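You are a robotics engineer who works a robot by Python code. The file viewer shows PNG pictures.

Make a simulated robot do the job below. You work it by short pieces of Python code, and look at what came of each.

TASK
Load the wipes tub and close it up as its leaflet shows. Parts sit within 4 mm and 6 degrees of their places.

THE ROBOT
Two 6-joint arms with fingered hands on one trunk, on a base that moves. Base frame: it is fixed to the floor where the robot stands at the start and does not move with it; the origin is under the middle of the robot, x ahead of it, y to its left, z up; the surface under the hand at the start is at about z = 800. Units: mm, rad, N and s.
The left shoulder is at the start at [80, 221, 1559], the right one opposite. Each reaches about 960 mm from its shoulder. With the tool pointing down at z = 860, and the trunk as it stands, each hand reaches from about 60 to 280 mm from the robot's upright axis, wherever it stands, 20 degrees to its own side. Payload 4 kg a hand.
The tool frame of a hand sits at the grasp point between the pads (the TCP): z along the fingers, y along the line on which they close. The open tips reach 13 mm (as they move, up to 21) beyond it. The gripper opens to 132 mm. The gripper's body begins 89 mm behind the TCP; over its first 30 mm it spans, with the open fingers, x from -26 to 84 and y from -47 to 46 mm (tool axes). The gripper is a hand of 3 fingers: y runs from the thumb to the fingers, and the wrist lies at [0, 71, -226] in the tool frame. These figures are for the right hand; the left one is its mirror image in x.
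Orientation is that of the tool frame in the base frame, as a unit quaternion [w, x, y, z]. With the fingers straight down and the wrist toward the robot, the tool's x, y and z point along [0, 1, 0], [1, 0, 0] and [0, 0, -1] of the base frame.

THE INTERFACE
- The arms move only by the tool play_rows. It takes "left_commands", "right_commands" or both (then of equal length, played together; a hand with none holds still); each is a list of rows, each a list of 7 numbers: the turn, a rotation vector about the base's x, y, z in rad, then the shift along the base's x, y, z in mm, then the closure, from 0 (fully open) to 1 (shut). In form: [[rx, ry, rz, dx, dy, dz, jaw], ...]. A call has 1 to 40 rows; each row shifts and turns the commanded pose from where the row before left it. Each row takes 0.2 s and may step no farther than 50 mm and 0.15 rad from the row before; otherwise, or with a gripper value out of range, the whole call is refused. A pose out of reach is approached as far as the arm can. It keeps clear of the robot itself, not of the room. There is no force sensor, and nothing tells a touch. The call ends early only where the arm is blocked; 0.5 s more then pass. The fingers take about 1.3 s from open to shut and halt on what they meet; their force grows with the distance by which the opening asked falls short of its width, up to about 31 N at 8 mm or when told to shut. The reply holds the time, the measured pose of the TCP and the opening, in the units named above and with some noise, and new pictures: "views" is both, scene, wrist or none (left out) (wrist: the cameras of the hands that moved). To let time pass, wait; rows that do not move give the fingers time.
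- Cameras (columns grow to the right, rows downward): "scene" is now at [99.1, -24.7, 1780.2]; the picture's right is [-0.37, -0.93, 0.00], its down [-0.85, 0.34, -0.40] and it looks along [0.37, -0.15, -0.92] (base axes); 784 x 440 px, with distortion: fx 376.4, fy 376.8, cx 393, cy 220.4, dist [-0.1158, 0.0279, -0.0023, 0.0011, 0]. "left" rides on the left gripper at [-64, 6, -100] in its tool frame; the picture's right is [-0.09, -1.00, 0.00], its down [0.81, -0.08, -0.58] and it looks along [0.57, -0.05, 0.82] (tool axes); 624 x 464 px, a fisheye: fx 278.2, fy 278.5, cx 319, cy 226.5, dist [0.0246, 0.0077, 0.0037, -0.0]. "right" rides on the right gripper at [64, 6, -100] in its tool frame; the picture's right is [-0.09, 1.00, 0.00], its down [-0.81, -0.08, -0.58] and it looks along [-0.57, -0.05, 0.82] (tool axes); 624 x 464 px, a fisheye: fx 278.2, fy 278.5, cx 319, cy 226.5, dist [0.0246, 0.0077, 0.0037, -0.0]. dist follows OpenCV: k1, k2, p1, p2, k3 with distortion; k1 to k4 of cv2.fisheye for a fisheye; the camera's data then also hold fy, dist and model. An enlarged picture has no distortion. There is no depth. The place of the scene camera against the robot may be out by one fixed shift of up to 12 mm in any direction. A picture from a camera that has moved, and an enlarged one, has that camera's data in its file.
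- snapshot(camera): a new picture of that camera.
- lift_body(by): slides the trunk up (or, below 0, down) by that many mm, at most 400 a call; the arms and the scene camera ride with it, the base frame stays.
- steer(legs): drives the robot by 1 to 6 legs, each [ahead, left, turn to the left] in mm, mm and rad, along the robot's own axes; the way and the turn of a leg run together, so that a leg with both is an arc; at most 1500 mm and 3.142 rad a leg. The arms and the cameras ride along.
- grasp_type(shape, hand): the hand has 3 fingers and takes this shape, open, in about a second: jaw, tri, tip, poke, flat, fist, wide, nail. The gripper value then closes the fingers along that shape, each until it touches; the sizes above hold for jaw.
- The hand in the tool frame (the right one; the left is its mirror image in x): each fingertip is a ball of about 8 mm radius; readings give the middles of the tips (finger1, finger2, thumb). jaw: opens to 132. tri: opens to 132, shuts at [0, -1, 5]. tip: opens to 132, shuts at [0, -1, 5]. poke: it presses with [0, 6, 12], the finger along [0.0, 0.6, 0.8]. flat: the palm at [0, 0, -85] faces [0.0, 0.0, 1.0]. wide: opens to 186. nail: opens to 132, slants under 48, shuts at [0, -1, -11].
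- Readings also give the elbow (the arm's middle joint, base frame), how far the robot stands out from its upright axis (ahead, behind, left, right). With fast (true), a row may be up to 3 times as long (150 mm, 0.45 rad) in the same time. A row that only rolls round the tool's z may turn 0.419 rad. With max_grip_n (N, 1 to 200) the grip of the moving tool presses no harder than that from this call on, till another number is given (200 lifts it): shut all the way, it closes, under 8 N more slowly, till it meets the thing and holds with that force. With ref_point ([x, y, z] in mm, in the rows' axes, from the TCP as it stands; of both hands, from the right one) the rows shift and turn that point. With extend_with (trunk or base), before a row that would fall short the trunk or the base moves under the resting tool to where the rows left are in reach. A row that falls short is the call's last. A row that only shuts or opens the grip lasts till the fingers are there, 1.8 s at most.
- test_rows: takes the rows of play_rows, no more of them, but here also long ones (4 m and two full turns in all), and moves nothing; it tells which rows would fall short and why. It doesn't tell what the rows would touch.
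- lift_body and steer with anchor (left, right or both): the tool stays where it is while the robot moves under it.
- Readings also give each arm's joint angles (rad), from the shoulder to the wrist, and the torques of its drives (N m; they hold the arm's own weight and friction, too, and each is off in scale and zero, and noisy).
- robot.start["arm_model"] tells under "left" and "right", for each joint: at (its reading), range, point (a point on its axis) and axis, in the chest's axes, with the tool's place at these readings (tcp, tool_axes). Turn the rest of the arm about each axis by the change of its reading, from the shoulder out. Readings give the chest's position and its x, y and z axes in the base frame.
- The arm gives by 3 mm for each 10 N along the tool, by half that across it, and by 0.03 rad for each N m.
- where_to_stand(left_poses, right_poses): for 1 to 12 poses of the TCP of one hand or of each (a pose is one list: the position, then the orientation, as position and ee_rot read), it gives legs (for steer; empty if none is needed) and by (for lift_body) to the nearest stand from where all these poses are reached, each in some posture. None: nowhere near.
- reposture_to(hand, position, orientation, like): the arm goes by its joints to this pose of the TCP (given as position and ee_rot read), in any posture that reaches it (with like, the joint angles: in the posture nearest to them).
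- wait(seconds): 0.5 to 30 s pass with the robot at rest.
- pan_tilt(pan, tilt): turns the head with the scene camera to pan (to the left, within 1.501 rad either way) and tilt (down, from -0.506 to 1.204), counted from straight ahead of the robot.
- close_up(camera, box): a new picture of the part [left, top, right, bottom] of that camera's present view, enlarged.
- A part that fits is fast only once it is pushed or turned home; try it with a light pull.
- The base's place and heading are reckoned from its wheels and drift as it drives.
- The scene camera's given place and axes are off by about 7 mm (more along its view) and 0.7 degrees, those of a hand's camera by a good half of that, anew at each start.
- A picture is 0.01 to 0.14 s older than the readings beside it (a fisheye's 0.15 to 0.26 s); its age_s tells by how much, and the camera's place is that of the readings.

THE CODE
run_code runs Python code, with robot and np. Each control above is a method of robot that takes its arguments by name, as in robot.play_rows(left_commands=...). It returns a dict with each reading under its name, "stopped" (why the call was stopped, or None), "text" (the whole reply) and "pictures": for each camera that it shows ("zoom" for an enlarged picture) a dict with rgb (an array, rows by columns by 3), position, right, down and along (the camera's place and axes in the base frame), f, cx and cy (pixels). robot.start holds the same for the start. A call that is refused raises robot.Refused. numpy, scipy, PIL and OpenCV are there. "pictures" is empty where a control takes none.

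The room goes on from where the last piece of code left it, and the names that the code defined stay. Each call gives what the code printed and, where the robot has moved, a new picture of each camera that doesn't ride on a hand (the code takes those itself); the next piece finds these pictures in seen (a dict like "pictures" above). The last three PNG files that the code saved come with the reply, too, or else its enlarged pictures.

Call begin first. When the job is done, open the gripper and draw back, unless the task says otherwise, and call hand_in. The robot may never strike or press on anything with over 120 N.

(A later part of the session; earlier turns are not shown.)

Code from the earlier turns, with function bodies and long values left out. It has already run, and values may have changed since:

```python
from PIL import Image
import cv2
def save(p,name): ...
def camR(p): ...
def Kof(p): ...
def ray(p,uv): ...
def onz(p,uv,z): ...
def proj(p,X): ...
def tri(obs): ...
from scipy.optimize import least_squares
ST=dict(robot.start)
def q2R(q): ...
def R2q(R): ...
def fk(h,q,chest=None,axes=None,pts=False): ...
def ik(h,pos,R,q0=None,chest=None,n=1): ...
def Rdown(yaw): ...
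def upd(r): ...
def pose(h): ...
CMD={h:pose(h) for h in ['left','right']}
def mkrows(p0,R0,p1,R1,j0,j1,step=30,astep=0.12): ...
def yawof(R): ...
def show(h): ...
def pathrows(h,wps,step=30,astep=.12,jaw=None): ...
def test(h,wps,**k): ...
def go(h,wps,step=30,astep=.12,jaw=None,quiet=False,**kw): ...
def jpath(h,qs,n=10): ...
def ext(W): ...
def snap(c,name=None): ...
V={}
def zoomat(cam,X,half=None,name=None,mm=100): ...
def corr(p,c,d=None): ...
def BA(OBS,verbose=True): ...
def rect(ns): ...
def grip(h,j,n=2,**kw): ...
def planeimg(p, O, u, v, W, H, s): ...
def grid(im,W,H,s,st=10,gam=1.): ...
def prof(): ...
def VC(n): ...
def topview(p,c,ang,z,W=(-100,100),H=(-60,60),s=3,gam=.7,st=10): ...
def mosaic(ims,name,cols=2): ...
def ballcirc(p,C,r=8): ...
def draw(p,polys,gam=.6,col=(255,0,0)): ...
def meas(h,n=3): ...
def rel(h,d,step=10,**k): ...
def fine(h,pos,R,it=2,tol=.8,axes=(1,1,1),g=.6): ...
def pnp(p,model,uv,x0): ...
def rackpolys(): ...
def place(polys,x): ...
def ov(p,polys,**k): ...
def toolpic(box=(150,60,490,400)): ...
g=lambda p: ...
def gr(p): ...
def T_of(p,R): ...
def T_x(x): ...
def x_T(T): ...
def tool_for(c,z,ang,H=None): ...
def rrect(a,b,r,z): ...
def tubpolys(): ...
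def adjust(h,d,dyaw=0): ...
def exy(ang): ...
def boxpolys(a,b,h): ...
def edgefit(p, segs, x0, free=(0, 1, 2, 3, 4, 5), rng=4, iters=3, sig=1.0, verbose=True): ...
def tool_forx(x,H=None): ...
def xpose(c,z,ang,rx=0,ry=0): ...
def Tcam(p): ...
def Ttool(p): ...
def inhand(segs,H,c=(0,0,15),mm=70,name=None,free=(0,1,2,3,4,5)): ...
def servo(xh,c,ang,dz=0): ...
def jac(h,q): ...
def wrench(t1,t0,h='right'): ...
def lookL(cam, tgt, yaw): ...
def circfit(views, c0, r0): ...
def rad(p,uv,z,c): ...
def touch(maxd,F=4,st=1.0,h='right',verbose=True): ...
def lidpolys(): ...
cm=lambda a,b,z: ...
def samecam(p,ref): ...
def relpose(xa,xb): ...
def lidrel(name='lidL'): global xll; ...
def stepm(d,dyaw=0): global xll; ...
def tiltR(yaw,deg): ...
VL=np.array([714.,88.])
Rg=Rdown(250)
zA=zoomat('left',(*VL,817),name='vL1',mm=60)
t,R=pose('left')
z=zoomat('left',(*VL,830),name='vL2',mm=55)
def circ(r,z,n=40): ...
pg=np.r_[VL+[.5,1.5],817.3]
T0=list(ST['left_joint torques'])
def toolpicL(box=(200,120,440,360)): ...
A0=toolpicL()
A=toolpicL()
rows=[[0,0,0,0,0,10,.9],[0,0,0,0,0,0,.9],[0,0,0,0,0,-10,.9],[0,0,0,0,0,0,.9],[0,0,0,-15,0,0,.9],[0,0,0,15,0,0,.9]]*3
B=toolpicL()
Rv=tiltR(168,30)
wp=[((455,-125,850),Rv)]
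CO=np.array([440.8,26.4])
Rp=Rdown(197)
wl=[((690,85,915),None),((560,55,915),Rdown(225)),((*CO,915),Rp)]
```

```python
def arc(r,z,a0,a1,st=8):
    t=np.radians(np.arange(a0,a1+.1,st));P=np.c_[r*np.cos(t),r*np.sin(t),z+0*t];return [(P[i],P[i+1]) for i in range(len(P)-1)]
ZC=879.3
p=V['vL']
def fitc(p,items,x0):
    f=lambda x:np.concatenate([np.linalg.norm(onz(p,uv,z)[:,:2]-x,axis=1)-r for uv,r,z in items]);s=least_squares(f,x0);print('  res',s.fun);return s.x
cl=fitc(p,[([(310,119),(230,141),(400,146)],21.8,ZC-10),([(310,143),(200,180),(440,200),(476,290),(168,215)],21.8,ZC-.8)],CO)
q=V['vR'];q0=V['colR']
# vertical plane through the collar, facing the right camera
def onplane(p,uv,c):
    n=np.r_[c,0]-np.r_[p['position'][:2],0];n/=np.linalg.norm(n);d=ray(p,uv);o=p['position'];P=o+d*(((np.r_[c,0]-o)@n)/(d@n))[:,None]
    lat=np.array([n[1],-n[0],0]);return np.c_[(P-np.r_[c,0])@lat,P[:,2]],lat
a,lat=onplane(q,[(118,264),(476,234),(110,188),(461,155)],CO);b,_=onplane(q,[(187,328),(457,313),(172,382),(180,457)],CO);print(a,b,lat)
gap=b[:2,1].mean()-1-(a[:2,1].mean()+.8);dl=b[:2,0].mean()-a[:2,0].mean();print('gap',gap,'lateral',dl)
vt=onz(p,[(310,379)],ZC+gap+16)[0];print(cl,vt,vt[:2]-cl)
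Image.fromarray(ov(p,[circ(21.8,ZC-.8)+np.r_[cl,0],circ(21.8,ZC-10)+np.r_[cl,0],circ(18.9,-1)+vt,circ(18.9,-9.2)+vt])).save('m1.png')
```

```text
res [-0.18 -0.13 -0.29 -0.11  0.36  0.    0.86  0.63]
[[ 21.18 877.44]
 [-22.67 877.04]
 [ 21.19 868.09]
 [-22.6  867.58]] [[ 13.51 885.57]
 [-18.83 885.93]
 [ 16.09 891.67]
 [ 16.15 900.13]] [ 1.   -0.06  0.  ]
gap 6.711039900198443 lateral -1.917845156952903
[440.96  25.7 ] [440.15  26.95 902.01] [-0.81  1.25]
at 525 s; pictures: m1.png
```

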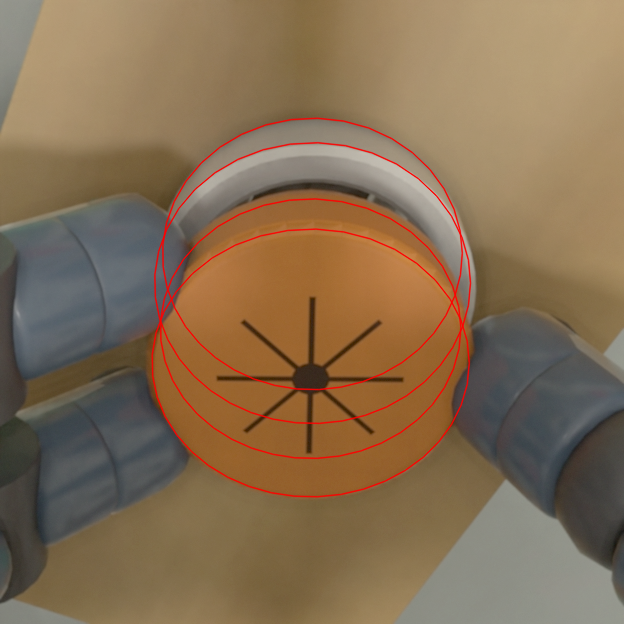

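```python
def az(p,c): d=p['position'][:2]-np.array(c[:2]);return np.degrees(np.arctan2(d[1],d[0]))
def colL(p,x0):
    a=az(p,x0);segs=arc(21.8,-.8,a-48,a+48)+arc(21.8,-10,a-48,a+48)+arc(21.8,-.8,a-92,a-52)+arc(20.9,0,a-48,a+48)[::2]
    return edgefit(p,segs,np.r_[x0[:3],0,0,0],free=(0,1,2),rng=7,iters=4,sig=1.5)
t_=Ttool(p)
xc=colL(p,np.r_[cl+[1,.3],ZC+2]);
a=az(p,vt);vsegs=arc(18.9,-1,a+125,a+235)+arc(18.9,-8.6,a-48,a+48)
xv=edgefit(p,vsegs,np.r_[vt+[0,0,1],0,0,0],free=(0,1,2),rng=10,iters=4,sig=1.5)
Image.fromarray(ov(p,[circ(21.8,-.8)+xc[:3],circ(21.8,-10)+xc[:3],circ(18.9,-1)+xv[:3],circ(18.9,-8.6)+xv[:3]])).save('m1.png')
print(xv[:3]-xc[:3],onz(p,[(310,379)],xc[2]+gap+16)[0]-xc[:3],az(p,xc))
```

```text
fit [440.62  26.91 883.44] [0. 0. 0.] med 0.57 n 102 / 105
fit [439.02  29.3  905.28] [0. 0. 0.] med 0.61 n 74 / 75
[-1.6   2.39 21.83] [-1.51  2.53 22.71] 112.94458434135178
at 525 s; pictures: m1.png
```

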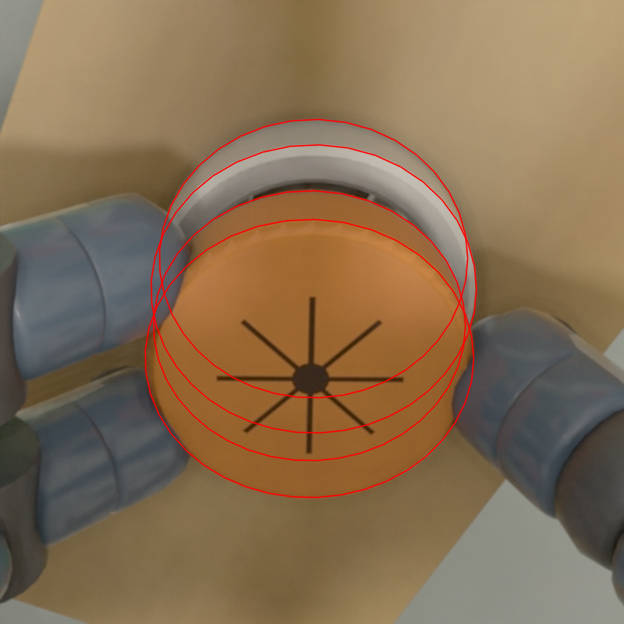

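```python
HV=np.linalg.inv(Tcam(p))@np.r_[xv[:3],1];XC=xc[:3].copy()
def mv(h,d,st=1.5):
    rel(h,d,step=st,quiet=True);p,R=meas(h,2);w=wrench(ST[h+'_joint torques'],T0,h);print('cmd',CMD[h][0],'meas',p,'open',ST[h+'_opening'],'w',w);return w
def vmeas():
    global XC
    p=zoomat('left',(*CO,888),name='vL',mm=38);v=(Tcam(p)@HV)[:3];a=az(p,v)
    xv=edgefit(p,arc(18.9,-1,a+125,a+235)+arc(18.9,-8.6,a-48,a+48),np.r_[v,0,0,0],free=(0,1,2),rng=5,sig=1.5,verbose=False)
    segs=arc(21.8,-.8,a-48,a+48)+arc(21.8,-10,a-48,a+48)
    best=None
    for d0 in [(0,0),(0,1.2),(0,-1.2)]:
        x=edgefit(p,segs,np.r_[XC+[*d0,0],0,0,0],free=(0,1),rng=8,iters=4,sig=1.5,verbose=False);print(x[:3],end=' ')
        best=x if best is None else best
    print('valve-collar',xv[:3]-best[:3])
    q=zoomat('right',(*CO,882),name='vR',mm=35)
    mosaic([ov(p,[circ(21.8,-.8)+best[:3],circ(21.8,-10)+best[:3],circ(18.9,-8.6)+xv[:3]]),draw(q,[],gam=.7)],'m1.png')
    return xv[:3]-best[:3]
T0=list(ST['left_joint torques'])
mv('left',(1.8,-2.2,-4));vmeas()
```

```text
cmd [442.6  24.2 899. ] meas [441.35  24.   899.8 ] open 29.2 w [ 1.35 -0.04  0.15 -0.01  0.32  0.05]
[439.82  24.73 883.44] [439.28  27.79 883.44] [439.8   24.71 883.44] valve-collar [-0.01 -0.35 17.82]
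at 528 s; pictures: scene, vL.png, vR.png, m1.png
```

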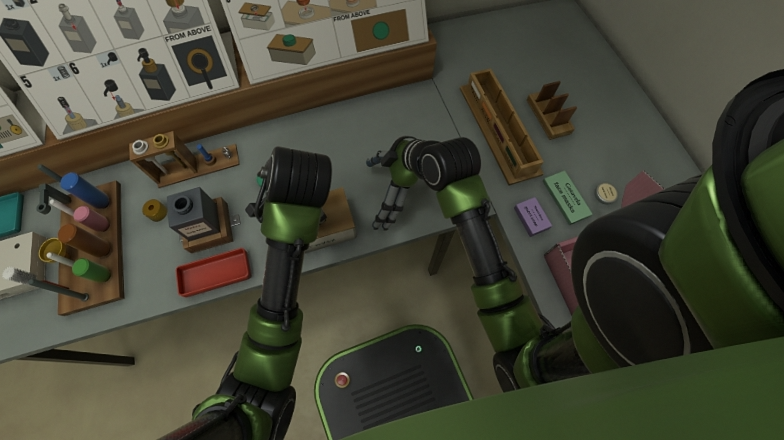

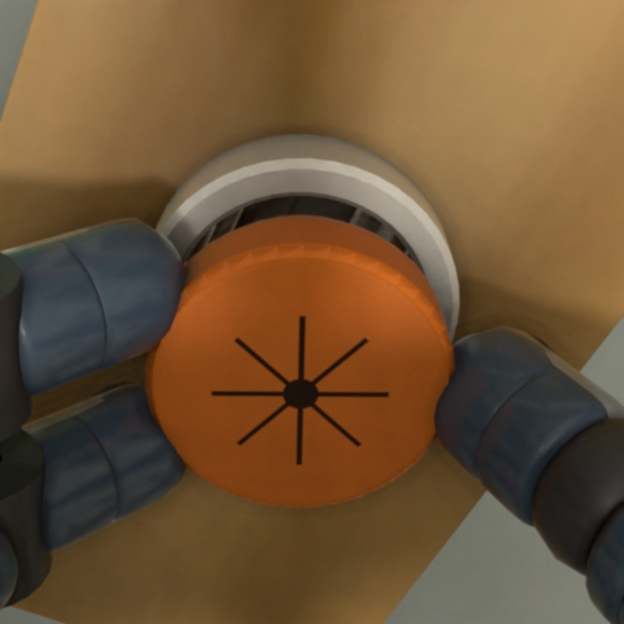

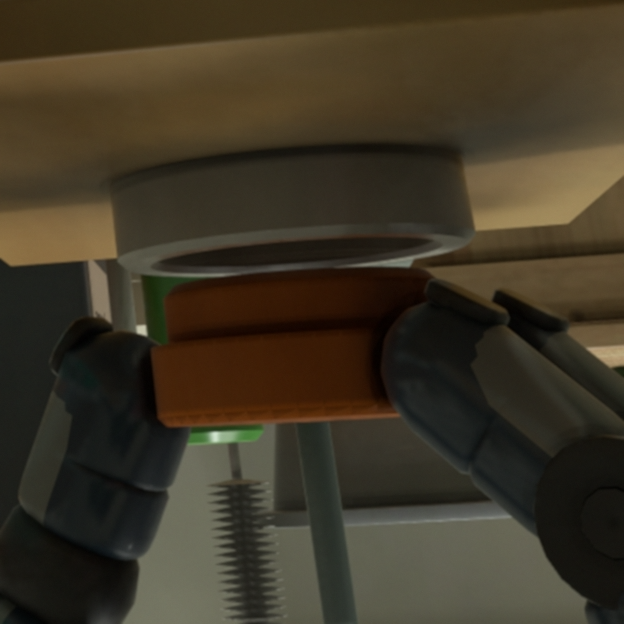

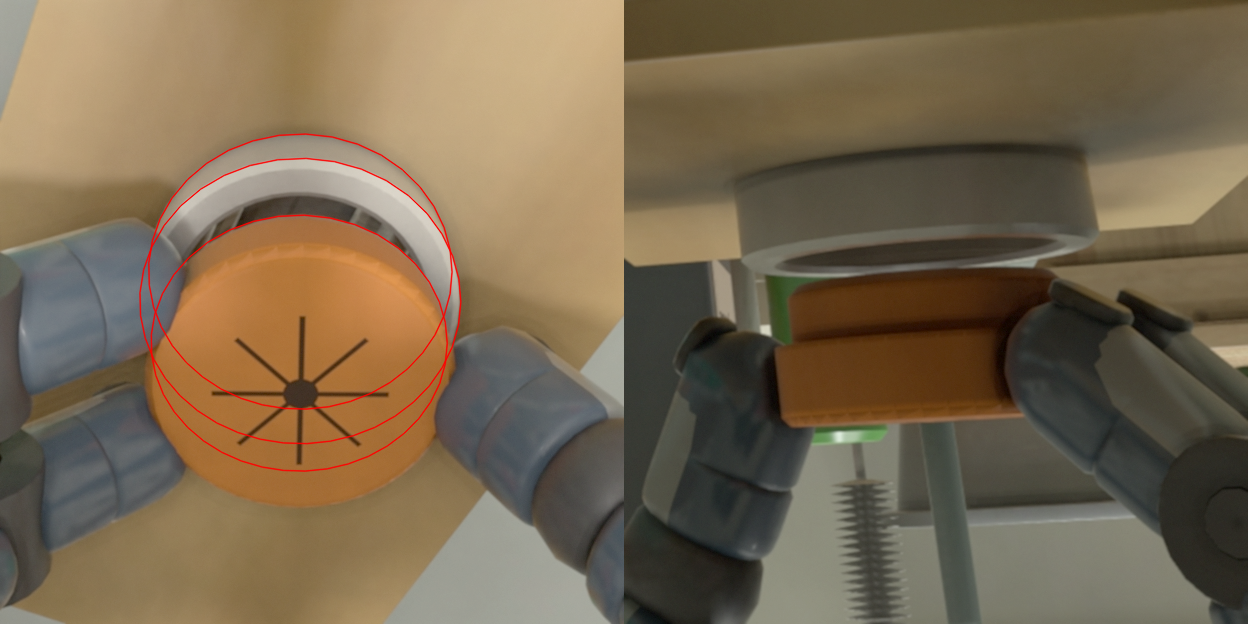

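```python
ims=[]
for i in range(8):
    w=mv('left',(0,0,-1.4));ims.append(cv2.resize(draw(zoomat('right',(*CO,882),mm=35),[],gam=.7),(416,416)))
    if w[2]>7: break
mosaic(ims,'m2.png',cols=3);vmeas()
```

```text
cmd [442.6  24.2 897.6] meas [440.9   24.4  897.55] open 30.3 w [ 1.35 -0.63 -0.59  0.17  0.33 -0.02]
cmd [442.6  24.2 896.2] meas [441.   24.3 895.7] open 30.7 w [ 1.08  0.42  0.52 -0.03  0.19  0.  ]
cmd [442.6  24.2 894.8] meas [441.2  23.7 895.2] open 30.5 w [ 0.47 -0.28  1.88  0.13  0.12  0.02]
cmd [442.6  24.2 893.4] meas [442.1   24.4  895.75] open 30.6 w [ 0.37  0.4   2.57 -0.04  0.03 -0.03]
cmd [442.6  24.2 892. ] meas [441.3  24.  893.2] open 31.0 w [ 0.56  0.78  4.49 -0.1   0.13 -0.03]
cmd [442.6  24.2 890.6] meas [441.8  23.7 893.6] open 31.1 w [-0.11 -0.04  6.89  0.16  0.17  0.05]
cmd [442.6  24.2 889.2] meas [441.3  23.5 891.9] open 31.0 w [-0.85 -0.06  7.61  0.13  0.06  0.07]
[440.06  25.94 883.44] [440.03  25.93 883.44] [440.04  25.93 883.44] valve-collar [-0.22  0.41 12.62]
at 538 s; pictures: scene, vL.png, vR.png, m1.png
```

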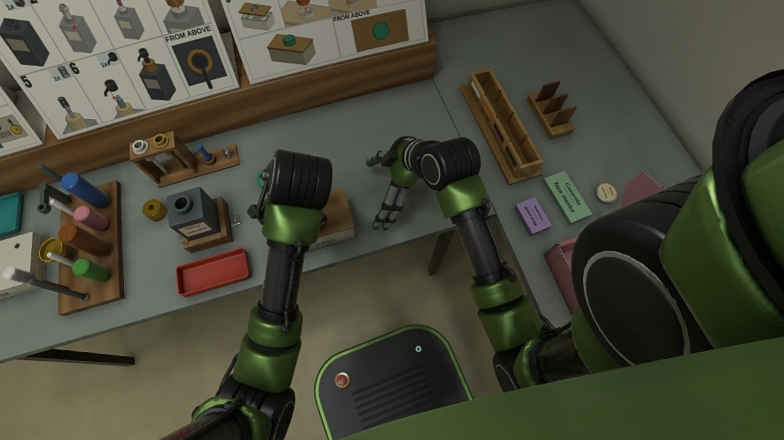

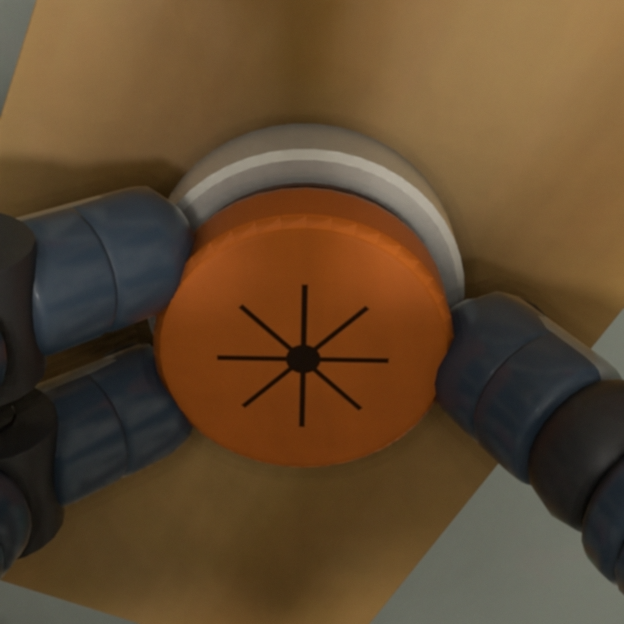

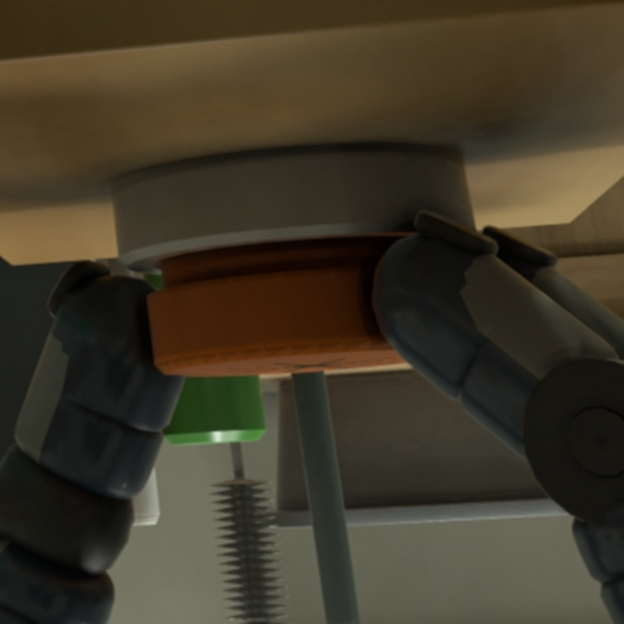

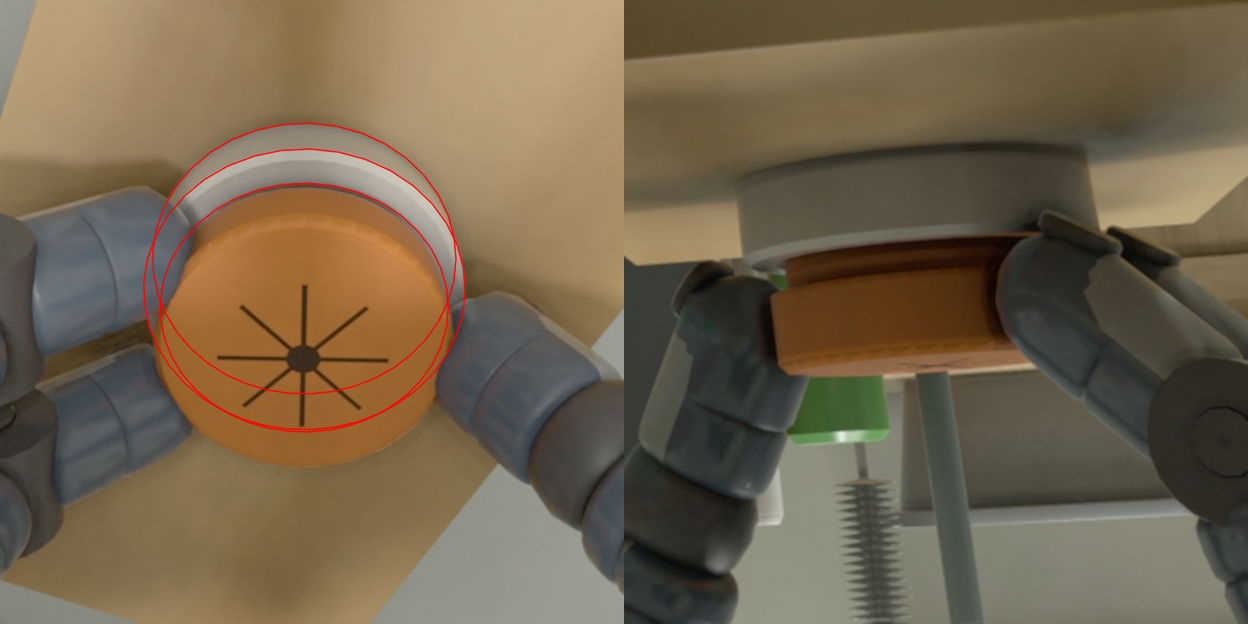

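```python
mv('left',(0,0,1.5));grip('left',.66,n=3,max_grip_n=200);rel('left',(0,0,22),step=4,quiet=True);meas('left',1)
im0=draw(zoomat('right',(*CO,882),mm=35),[],gam=.7)
grip('left',.95,n=3);rel('left',(1,.3,-3),step=3,quiet=True);meas('left',1);T0=list(ST['left_joint torques']);show('left')
mosaic([im0,draw(zoomat('right',(*CO,892),mm=35),[],gam=.7)],'m1.png');zoomat('left',(*CO,892),name='vL',mm=38)
```

```text
cmd [442.6  24.2 890.7] meas [441.2  23.5 892.1] open 31.0 w [-0.08 -0.32  5.52  0.15  0.23  0.03]
jaw 0.66 open 44.6 [[-11.5, 30.1, 4.5], [12.1, 29.8, 4.9], [-0.3, -30.5, 4.0]]
jaw 0.95 open 7.5 [[-11.6, 11.1, 5.3], [11.5, 11.1, 5.0], [0.0, -12.3, 3.7]]
left pos [441.5  23.8 910.2] yaw -162.9 z-axis [-0.004, -0.002, -1.0] open 7.7 q [-0.635, 0.073, 0.0, 2.119, -0.546, -1.707, -2.419] chestz 1338.3 t 546.7
at 547 s; pictures: scene, m1.png, vL.png
```

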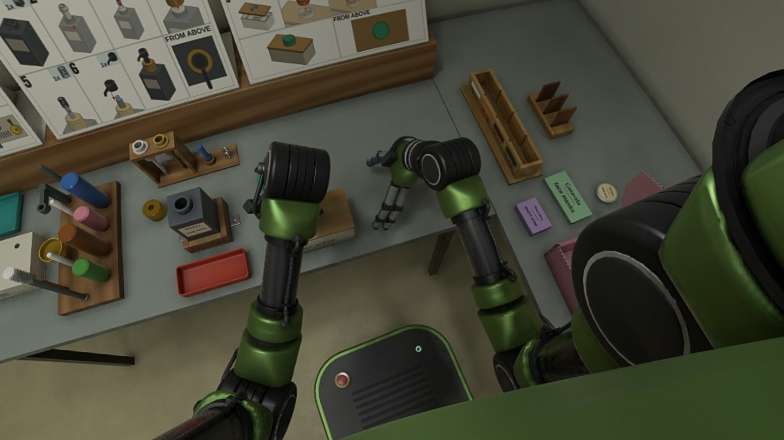

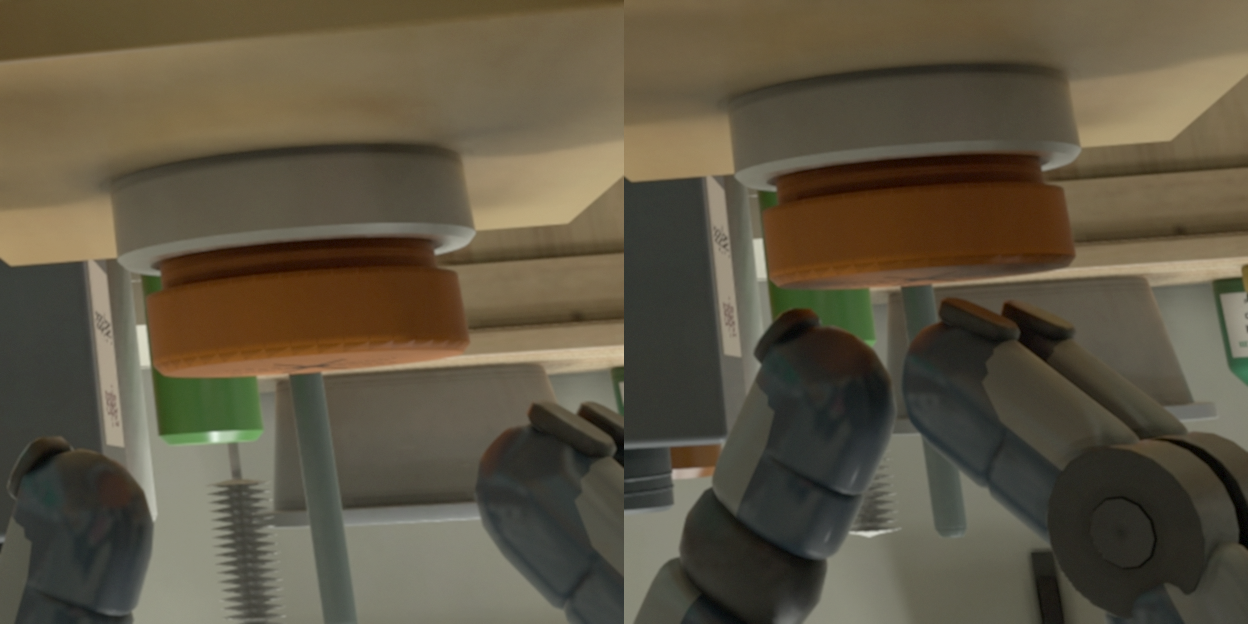

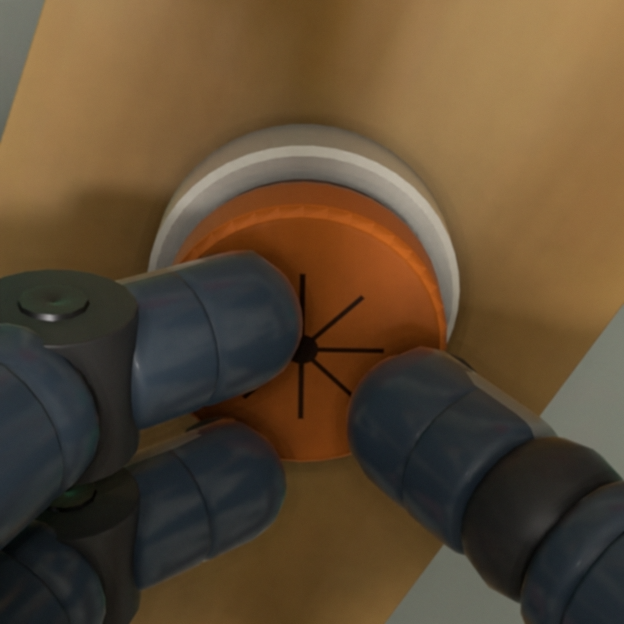

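```python
ims=[];mv('left',(1.2,.4,-3))
for i in range(10):
    w=mv('left',(0,0,-1.8));im=cv2.resize(draw(zoomat('right',(*CO,884),mm=32),[],gam=.7),(400,400));cv2.putText(im,'%.0f N'%w[2],(10,25),0,.8,(255,255,255),2);ims.append(im)
    if w[2]>26: break
mosaic(ims,'m2.png',cols=3)
```

```text
cmd [444.8  24.9 906.7] meas [443.5  24.1 907. ] open 7.7 w [-1.35  0.64 -0.08 -0.14 -0.3  -0.03]
cmd [444.8  24.9 904.9] meas [443.7  24.1 906.7] open 6.9 w [-1.27  1.58  3.19 -0.22 -0.4  -0.09]
cmd [444.8  24.9 903.1] meas [444.7  24.4 905.7] open 6.4 w [ 0.47  1.09  4.52 -0.16 -0.21  0.03]
cmd [444.8  24.9 901.3] meas [444.4   24.8  903.15] open 8.1 w [-0.56  3.56  4.56 -0.87 -0.3  -0.35]
cmd [444.8  24.9 899.5] meas [444.65  24.65 902.65] open 7.4 w [ 1.05  1.83  7.66 -0.28 -0.08 -0.01]
cmd [444.8  24.9 897.7] meas [442.7   24.   901.15] open 7.8 w [-4.08 -1.6  11.45  0.06 -0.24 -0.02]
cmd [444.8  24.9 895.9] meas [443.6   23.95 903.2 ] open 7.3 w [-1.39  1.82 18.09 -0.29  0.06 -0.06]
cmd [444.8  24.9 894.1] meas [443.15  24.05 903.15] open 8.4 w [-8.28  1.63 19.1  -0.   -1.07  0.01]
cmd [444.8  24.9 892.3] meas [444.35  24.55 902.85] open 6.2 w [-5.77  0.07 25.21  0.43 -0.35  0.26]
cmd [444.8  24.9 890.5] meas [444.2   24.55 902.6 ] open 7.1 w [-7.05  1.73 28.83 -0.19 -0.76 -0.02]
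at 566 s; pictures: scene, m2.png
```

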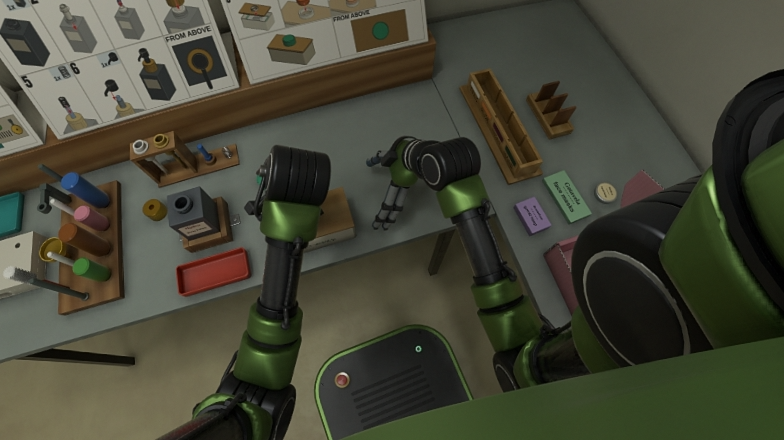

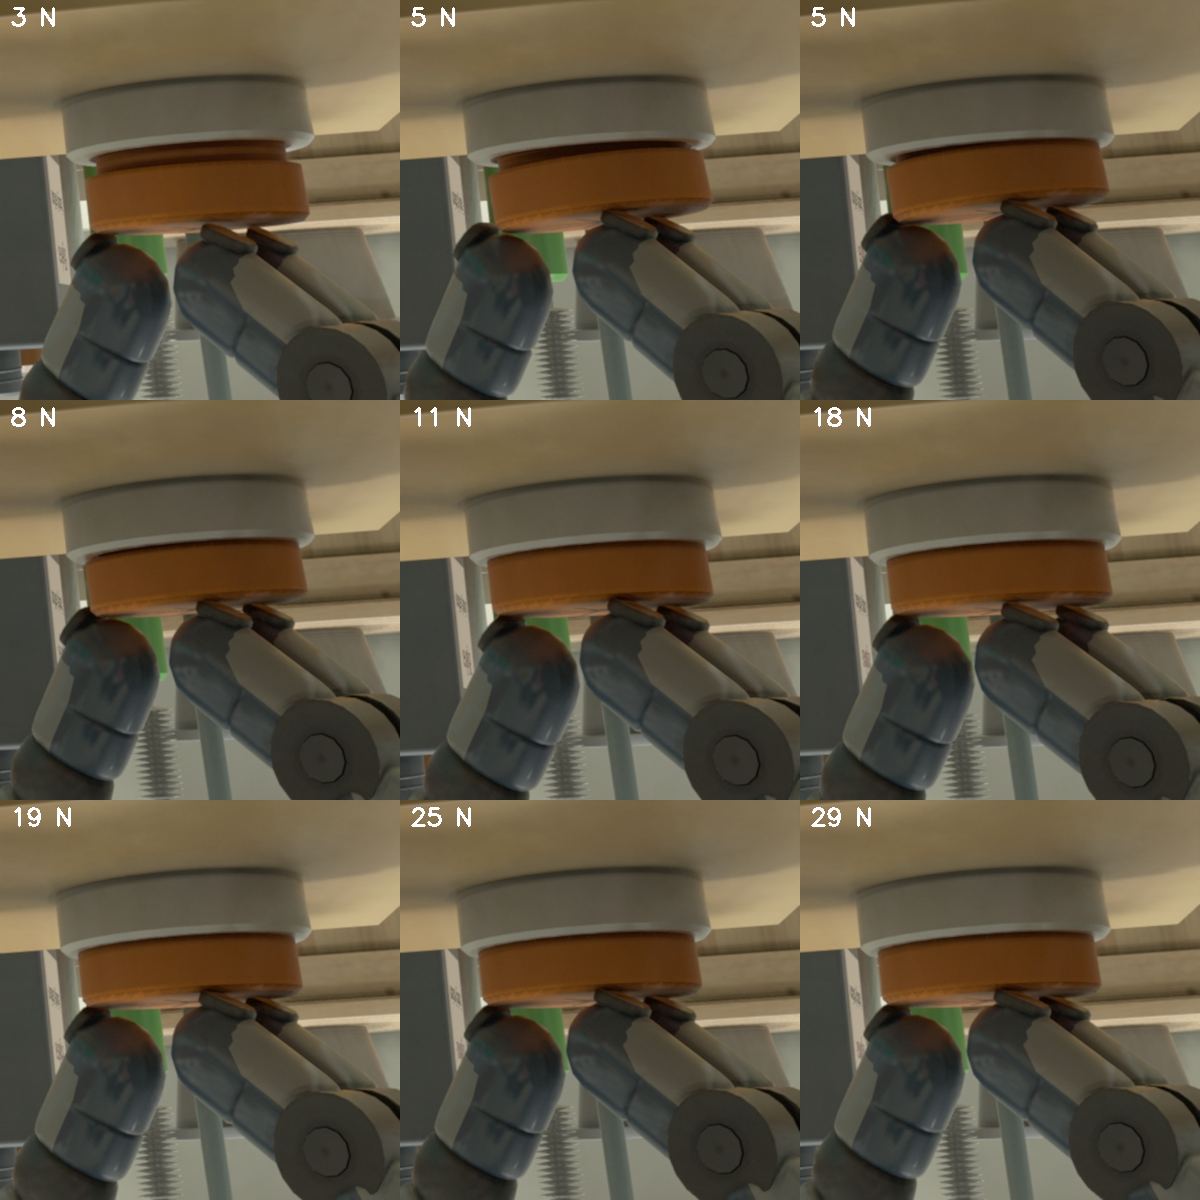

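```python
rel('left',(0,0,20),step=3,quiet=True);rel('left',(0,0,18),step=8,quiet=True);grip('left',.45,n=2)
zoomat('right',(*CO,882),name='vR2',mm=35)
CP=np.array([595.,86.]);Rg=Rdown(205)
wl=[((*CP,925),Rg),((*CP,858),Rg)];test('left',wl+[((*CP,819),Rg)]);go('left',wl,step=20);fine('left',(*CP,858),Rg)
z=zoomat('left',(*CP,823),name='cL2',mm=55);a=az(z,CP)
xcap=edgefit(z,arc(25.6,-1.8,a+100,a+260)+arc(25.6,-22.3,a-60,a+60),np.r_[CP,824.5,0,0,0],free=(0,1),rng=14,iters=5,sig=1.5)
t,R=pose('left')
Image.fromarray(draw(z,[ballcirc(z,t+R@np.array(f)) for f in ST['left_fingertips']]+[proj(z,circ(25.6,-1.8)+xcap[:3]),proj(z,circ(25.6,-22.3)+xcap[:3])])).save('m1.png')
```

```text
jaw 0.45 open 72.9 [[-11.6, 44.2, 4.9], [12.2, 44.3, 5.7], [0.5, -45.1, 4.9]]
every row is in reach
left fingertips at the last pose, as now bent (base frame): [[549.0, 78.0, 815.0], [559.0, 57.0, 814.0], [635.0, 105.0, 815.0]]
left pos [591.2  87.  859.1] yaw -155.1 z-axis [-0.004, -0.002, -1.0] open 73.0 q [-0.349, 0.298, 0.0, 1.658, -0.471, -1.442, -2.419] chestz 1338.7 t 573.3
fine [594.8  85.7 858. ] yaw -155.09 err [0.2 0.3 0. ] [ 0.13 -0.22  0.09]
fit [593.9   86.32 824.5 ] [0. 0. 0.] med 0.44 n 105 / 105
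at 576 s; pictures: scene, vR2.png, cL2.png, m1.png
```

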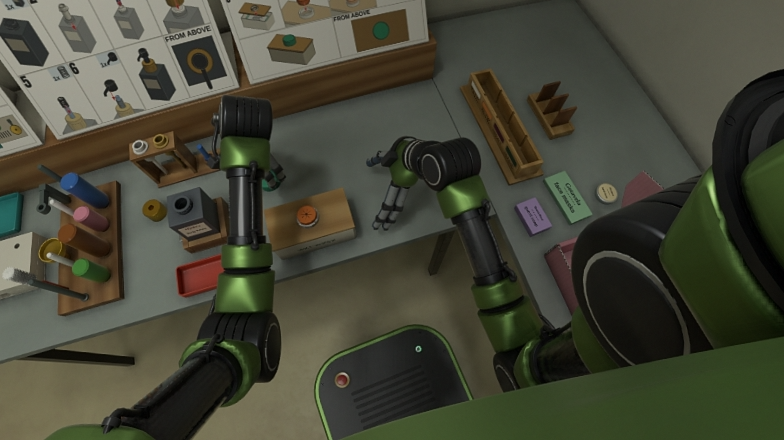

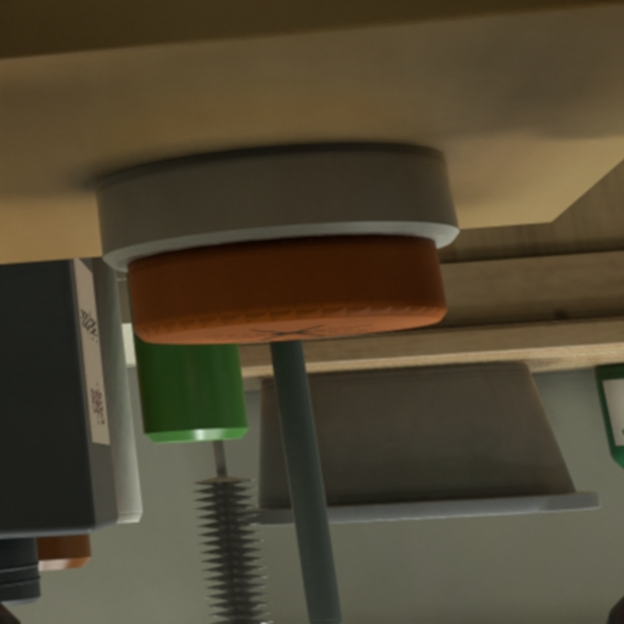

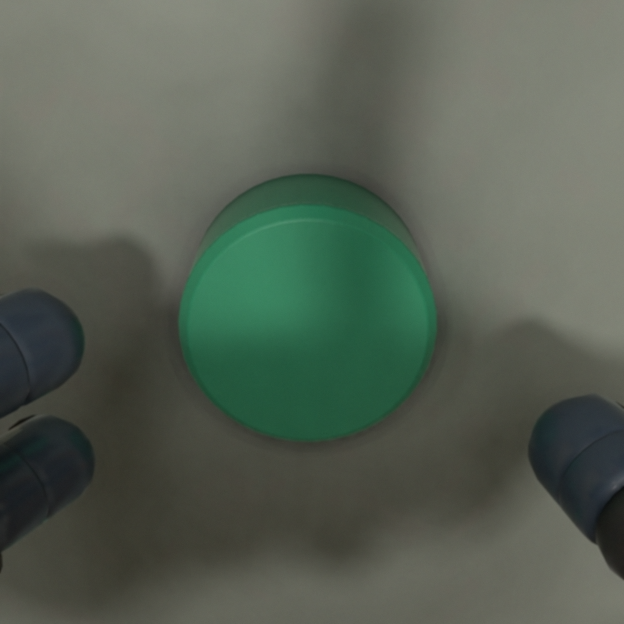

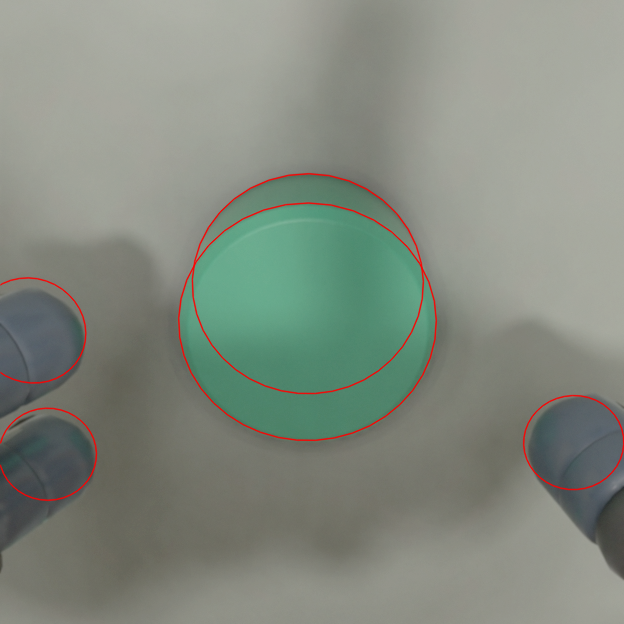

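```python
pg=np.array([594.8,86.8,819.3]);grip('left',.5,n=2)
rel('left',(0,.8,-38.5),step=6,quiet=True);fine('left',pg,Rg,it=1)
grip('left',.85,n=4,max_grip_n=18);upd(robot.wait(seconds=1));show('left');print(ST['left_fingertips'])
A0=toolpicL();rel('left',(0,0,8),step=2,quiet=True);upd(robot.wait(seconds=1));A=toolpicL()
rows=[[0,0,0,0,0,10,.85],[0,0,0,0,0,0,.85],[0,0,0,0,0,-10,.85],[0,0,0,0,0,0,.85],[0,0,0,-15,0,0,.85],[0,0,0,15,0,0,.85]]*2
upd(robot.play_rows(left_commands=rows));upd(robot.wait(seconds=1.5));B=toolpicL();show('left');print(ST['left_fingertips'])
mosaic([draw(B,[]),np.dstack([g(A0),g(A),g(B)])],'m1.png')
```

```text
jaw 0.5 open 65.2 [[-11.8, 40.8, 5.0], [11.6, 41.5, 5.0], [0.2, -41.7, 3.6]]
fine [595.3  87.5 819. ] yaw -155.09 err [-0.5 -0.7  0.3] [-0.19  0.12  0.09]
jaw 0.85 open 44.2 [[-12.3, 30.1, 4.5], [12.1, 30.2, 4.3], [0.0, -28.8, 2.7]]
left pos [595.4  87.5 819. ] yaw -155.1 z-axis [0.002, 0.003, -1.0] open 44.2 q [-0.353, 0.272, 0.0, 1.574, -0.49, -1.339, -2.365] chestz 1340.3 t 584.0
[[-12.3, 30.1, 4.5], [12.1, 30.2, 4.3], [0.0, -28.8, 2.7]]
left pos [595.1  86.6 827.6] yaw -155.1 z-axis [0.002, 0.003, -1.0] open 44.2 q [-0.351, 0.278, 0.0, 1.592, -0.489, -1.356, -2.375] chestz 1341.0 t 590.6
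[[-12.3, 30.1, 4.5], [12.1, 30.2, 4.3], [0.0, -28.8, 2.7]]
at 591 s; pictures: scene, m1.png
```

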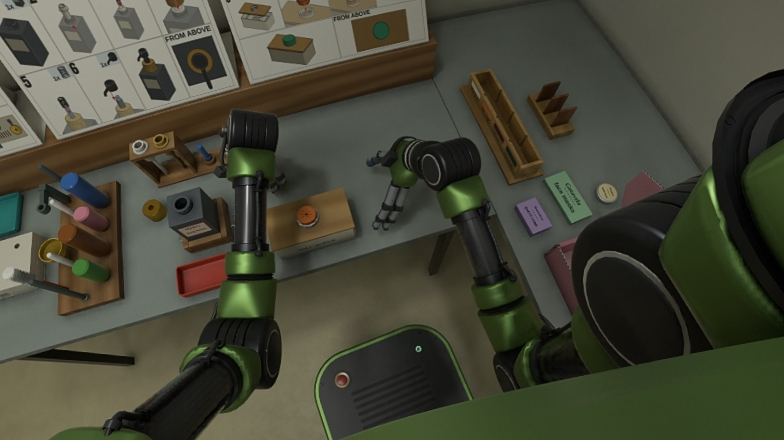

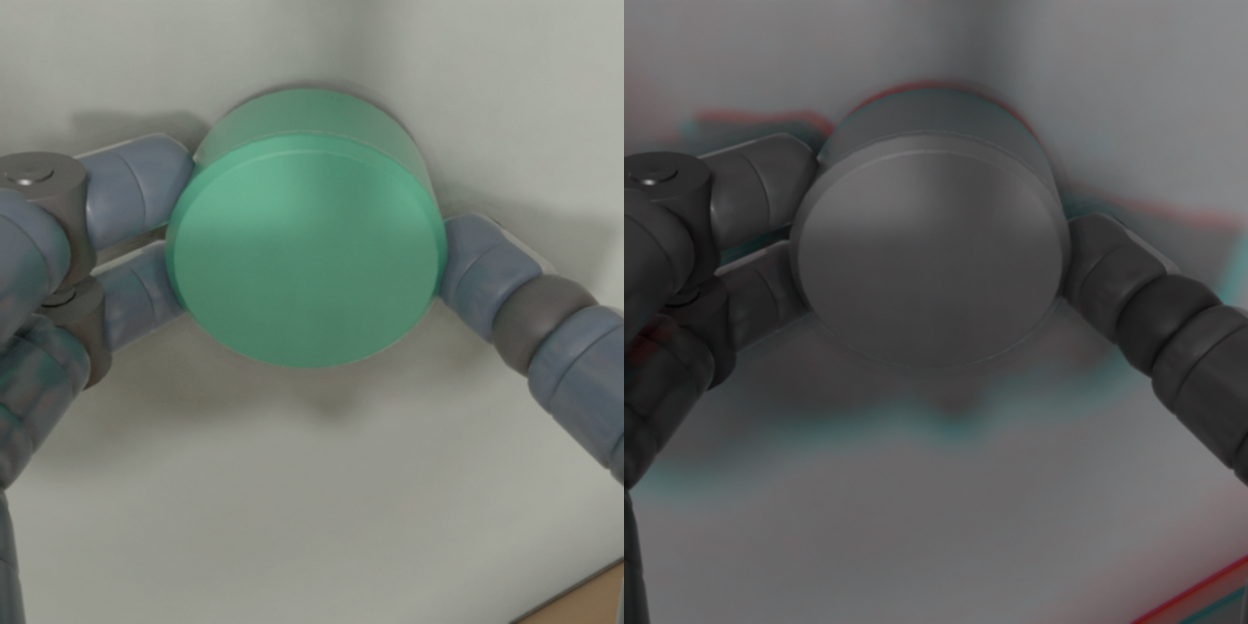

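```python
CO=np.array([442.7,26.0]);Rp=Rdown(197)
go('left',[((595,86,925),None)],step=12);go('left',[((*(CO+[1,0]),925),Rp)],step=20);rel('left',(0,0,-12),step=4);meas('left',2);T0=list(ST['left_joint torques'])
XC=np.r_[CO+[-1,.5],882.5]
def capmeas(r=8):
    p=zoomat('left',(*CO,892),name='vL',mm=42);t,R=pose('left');v=t+[-1,-.3,6.5];a=az(p,v)
    xv=edgefit(p,arc(25.6,-1.8,a+115,a+245)+arc(25.6,-22.3,a-45,a+45)+arc(25.6,-1.8,a-60,a+60),np.r_[v,0,0,0],free=(0,1,2),rng=12,iters=5,sig=1.5)
    q=zoomat('right',(*CO,888),name='vR',mm=38)
    return p,q,xv
p,q,xv=capmeas()
mosaic([ov(p,[circ(21.8,-.8)+XC,circ(21.8,-10)+XC,circ(25.6,-1.8)+xv[:3],circ(25.6,-22.3)+xv[:3]]),draw(q,[],gam=.7)],'m1.png')
```

```text
left pos [593.6  85.8 923.7] yaw -155.1 z-axis [0.003, 0.005, -1.0] open 43.8 q [-0.353, 0.356, 0.0, 1.773, -0.476, -1.588, -2.496] chestz 1341.0 t 592.9
left pos [442.2  25.9 925.2] yaw -163.0 z-axis [-0.004, -0.005, -1.0] open 43.8 q [-0.627, 0.093, 0.0, 2.147, -0.543, -1.744, -2.45] chestz 1339.8 t 595.2
left pos [443.3  25.2 913.9] yaw -163.0 z-axis [-0.007, -0.002, -1.0] open 43.8 q [-0.63, 0.075, 0.0, 2.126, -0.539, -1.714, -2.429] chestz 1339.8 t 596.2
fit [442.65  25.73 919.15] [0. 0. 0.] med 1.05 n 126 / 126
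at 597 s; pictures: scene, vL.png, vR.png, m1.png
```

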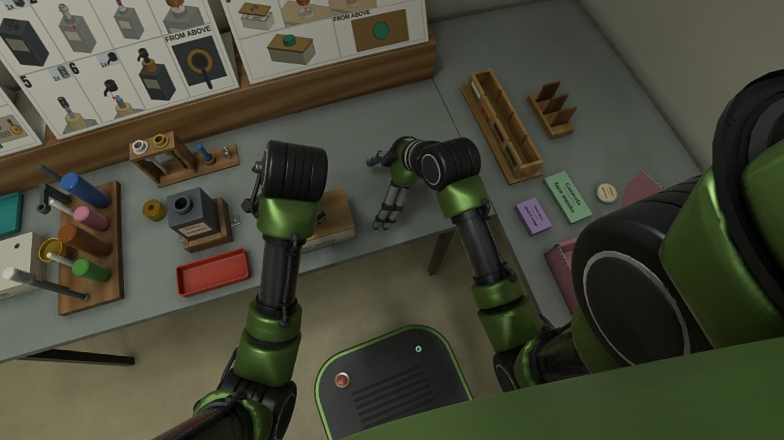

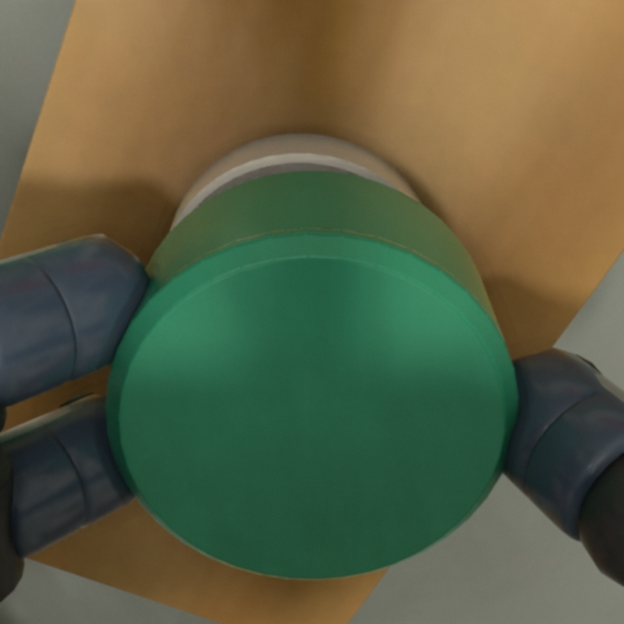

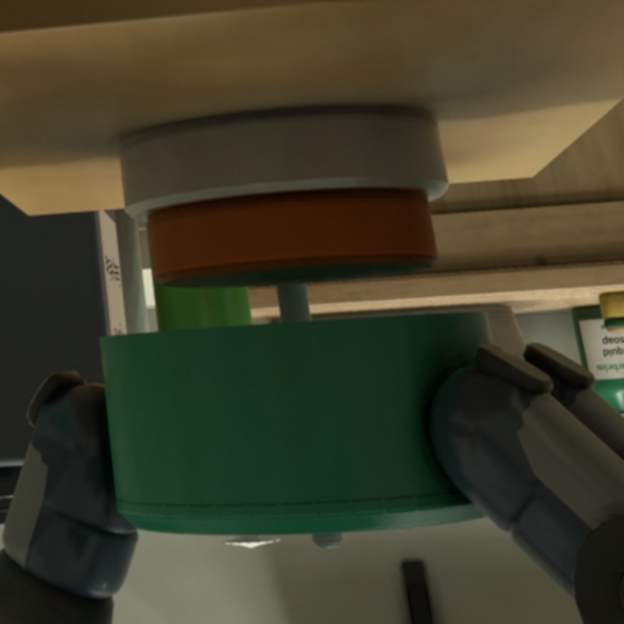

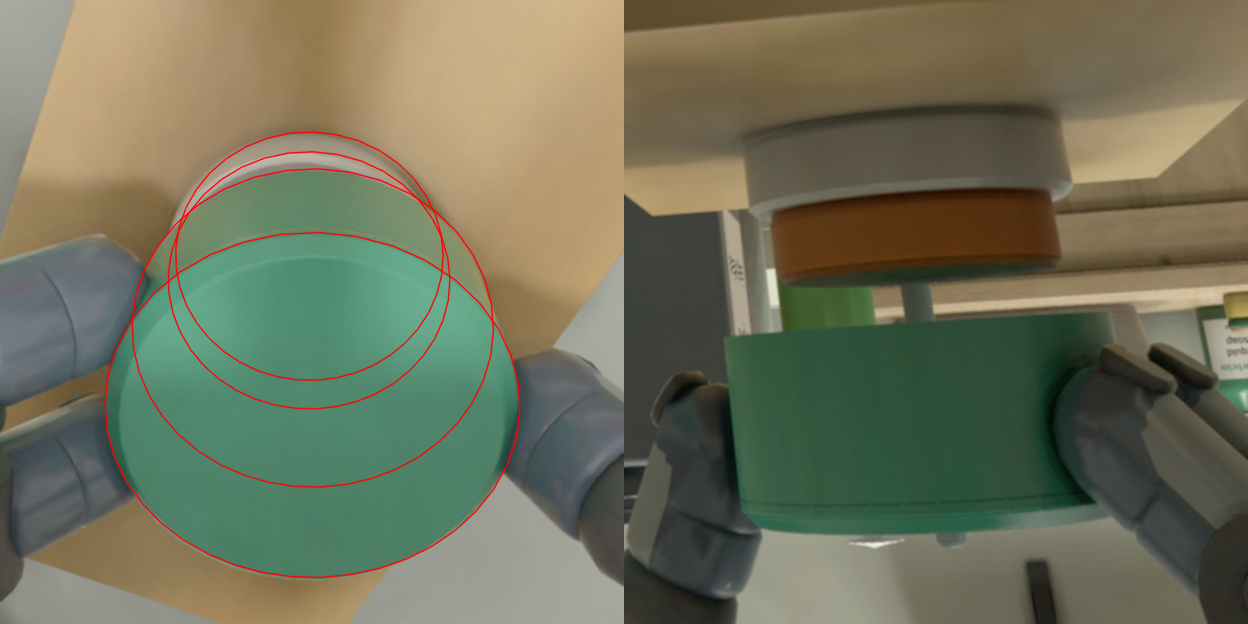

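```python
a=az(p,XC);segs=arc(21.8,-.8,a-50,a+50)+arc(21.8,-10,a-36,a+50)
xc=edgefit(p,segs,np.r_[XC+[-1,-.5,0],0,0,0],free=(0,1),rng=6,iters=4,sig=1.5)
aa,lat=onplane(q,[(125,211),(449,184),(121,146),(436,113)],CO);bb,_=onplane(q,[(101,337),(486,313),(117,508)],CO);print(aa,bb,lat)
gap=bb[:2,1].mean()-(aa[:2,1].mean()+.8);print('cap bottom above collar top',gap,'lateral',bb[:2,0].mean()-aa[:2,0].mean())
d=xv[:3]-xc[:3];print(d)
# slide the cap along the left camera's ray to the height that the right camera gives
u=xv[:3]-[0,0,22.3]-p['position'];u/=u[2];d2=d-[0,0,22.3]+u*(gap-(d[2]-22.3));print(d2)
Image.fromarray(ov(p,[circ(21.8,-.8)+xc[:3],circ(21.8,-10)+xc[:3]])).save('m1.png')
```

```text
fit [440.61  25.83 882.5 ] [0. 0. 0.] med 0.27 n 63 / 66
[[ 20.78 876.65]
 [-23.06 876.29]
 [ 20.39 867.85]
 [-23.05 866.9 ]] [[ 25.81 892.73]
 [-24.74 892.68]
 [ 25.87 913.58]] [ 1.   -0.06  0.  ]
cap bottom above collar top 15.434034260203589 lateral 1.6737765697917517
[ 2.04 -0.09 36.65]
[ 1.81  0.47 15.43]
at 597 s; pictures: m1.png
```

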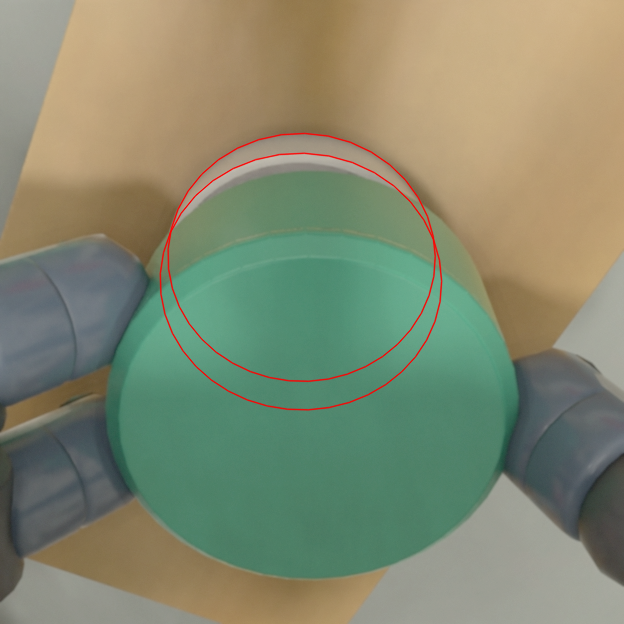

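```python
mv('left',(-1.9,-.2,-4));p,q1,xv=capmeas()
xc=edgefit(p,arc(21.8,-10,a-36,a+45)+arc(21.8,-.8,a-20,a+30),np.r_[xc[:3],0,0,0],free=(0,1),rng=8,iters=4,sig=1.5);print(xv[:3]-xc[:3])
im=ov(p,[circ(21.8,-.8)+xc[:3],circ(21.8,-10)+xc[:3],circ(25.6,-22.3)+xv[:3]])
mv('left',(0,0,-8.5));q=zoomat('right',(*CO,884),name='vR',mm=36)
mosaic([im,draw(q,[],gam=.7)],'m1.png')
```

```text
cmd [441.8  25.8 909. ] meas [440.9   24.95 909.55] open 43.8 w [-0.91  0.31  0.79 -0.15 -0.14  0.  ]
fit [441.51  24.34 914.74] [0. 0. 0.] med 0.85 n 125 / 126
fit [440.77  25.11 882.5 ] [0. 0. 0.] med 0.81 n 48 / 48
[ 0.73 -0.77 32.24]
cmd [441.8  25.8 900.5] meas [440.8   25.4  900.55] open 43.8 w [-0.13  0.03 -0.24  0.01 -0.1   0.04]
at 602 s; pictures: scene, vL.png, vR.png, m1.png
```

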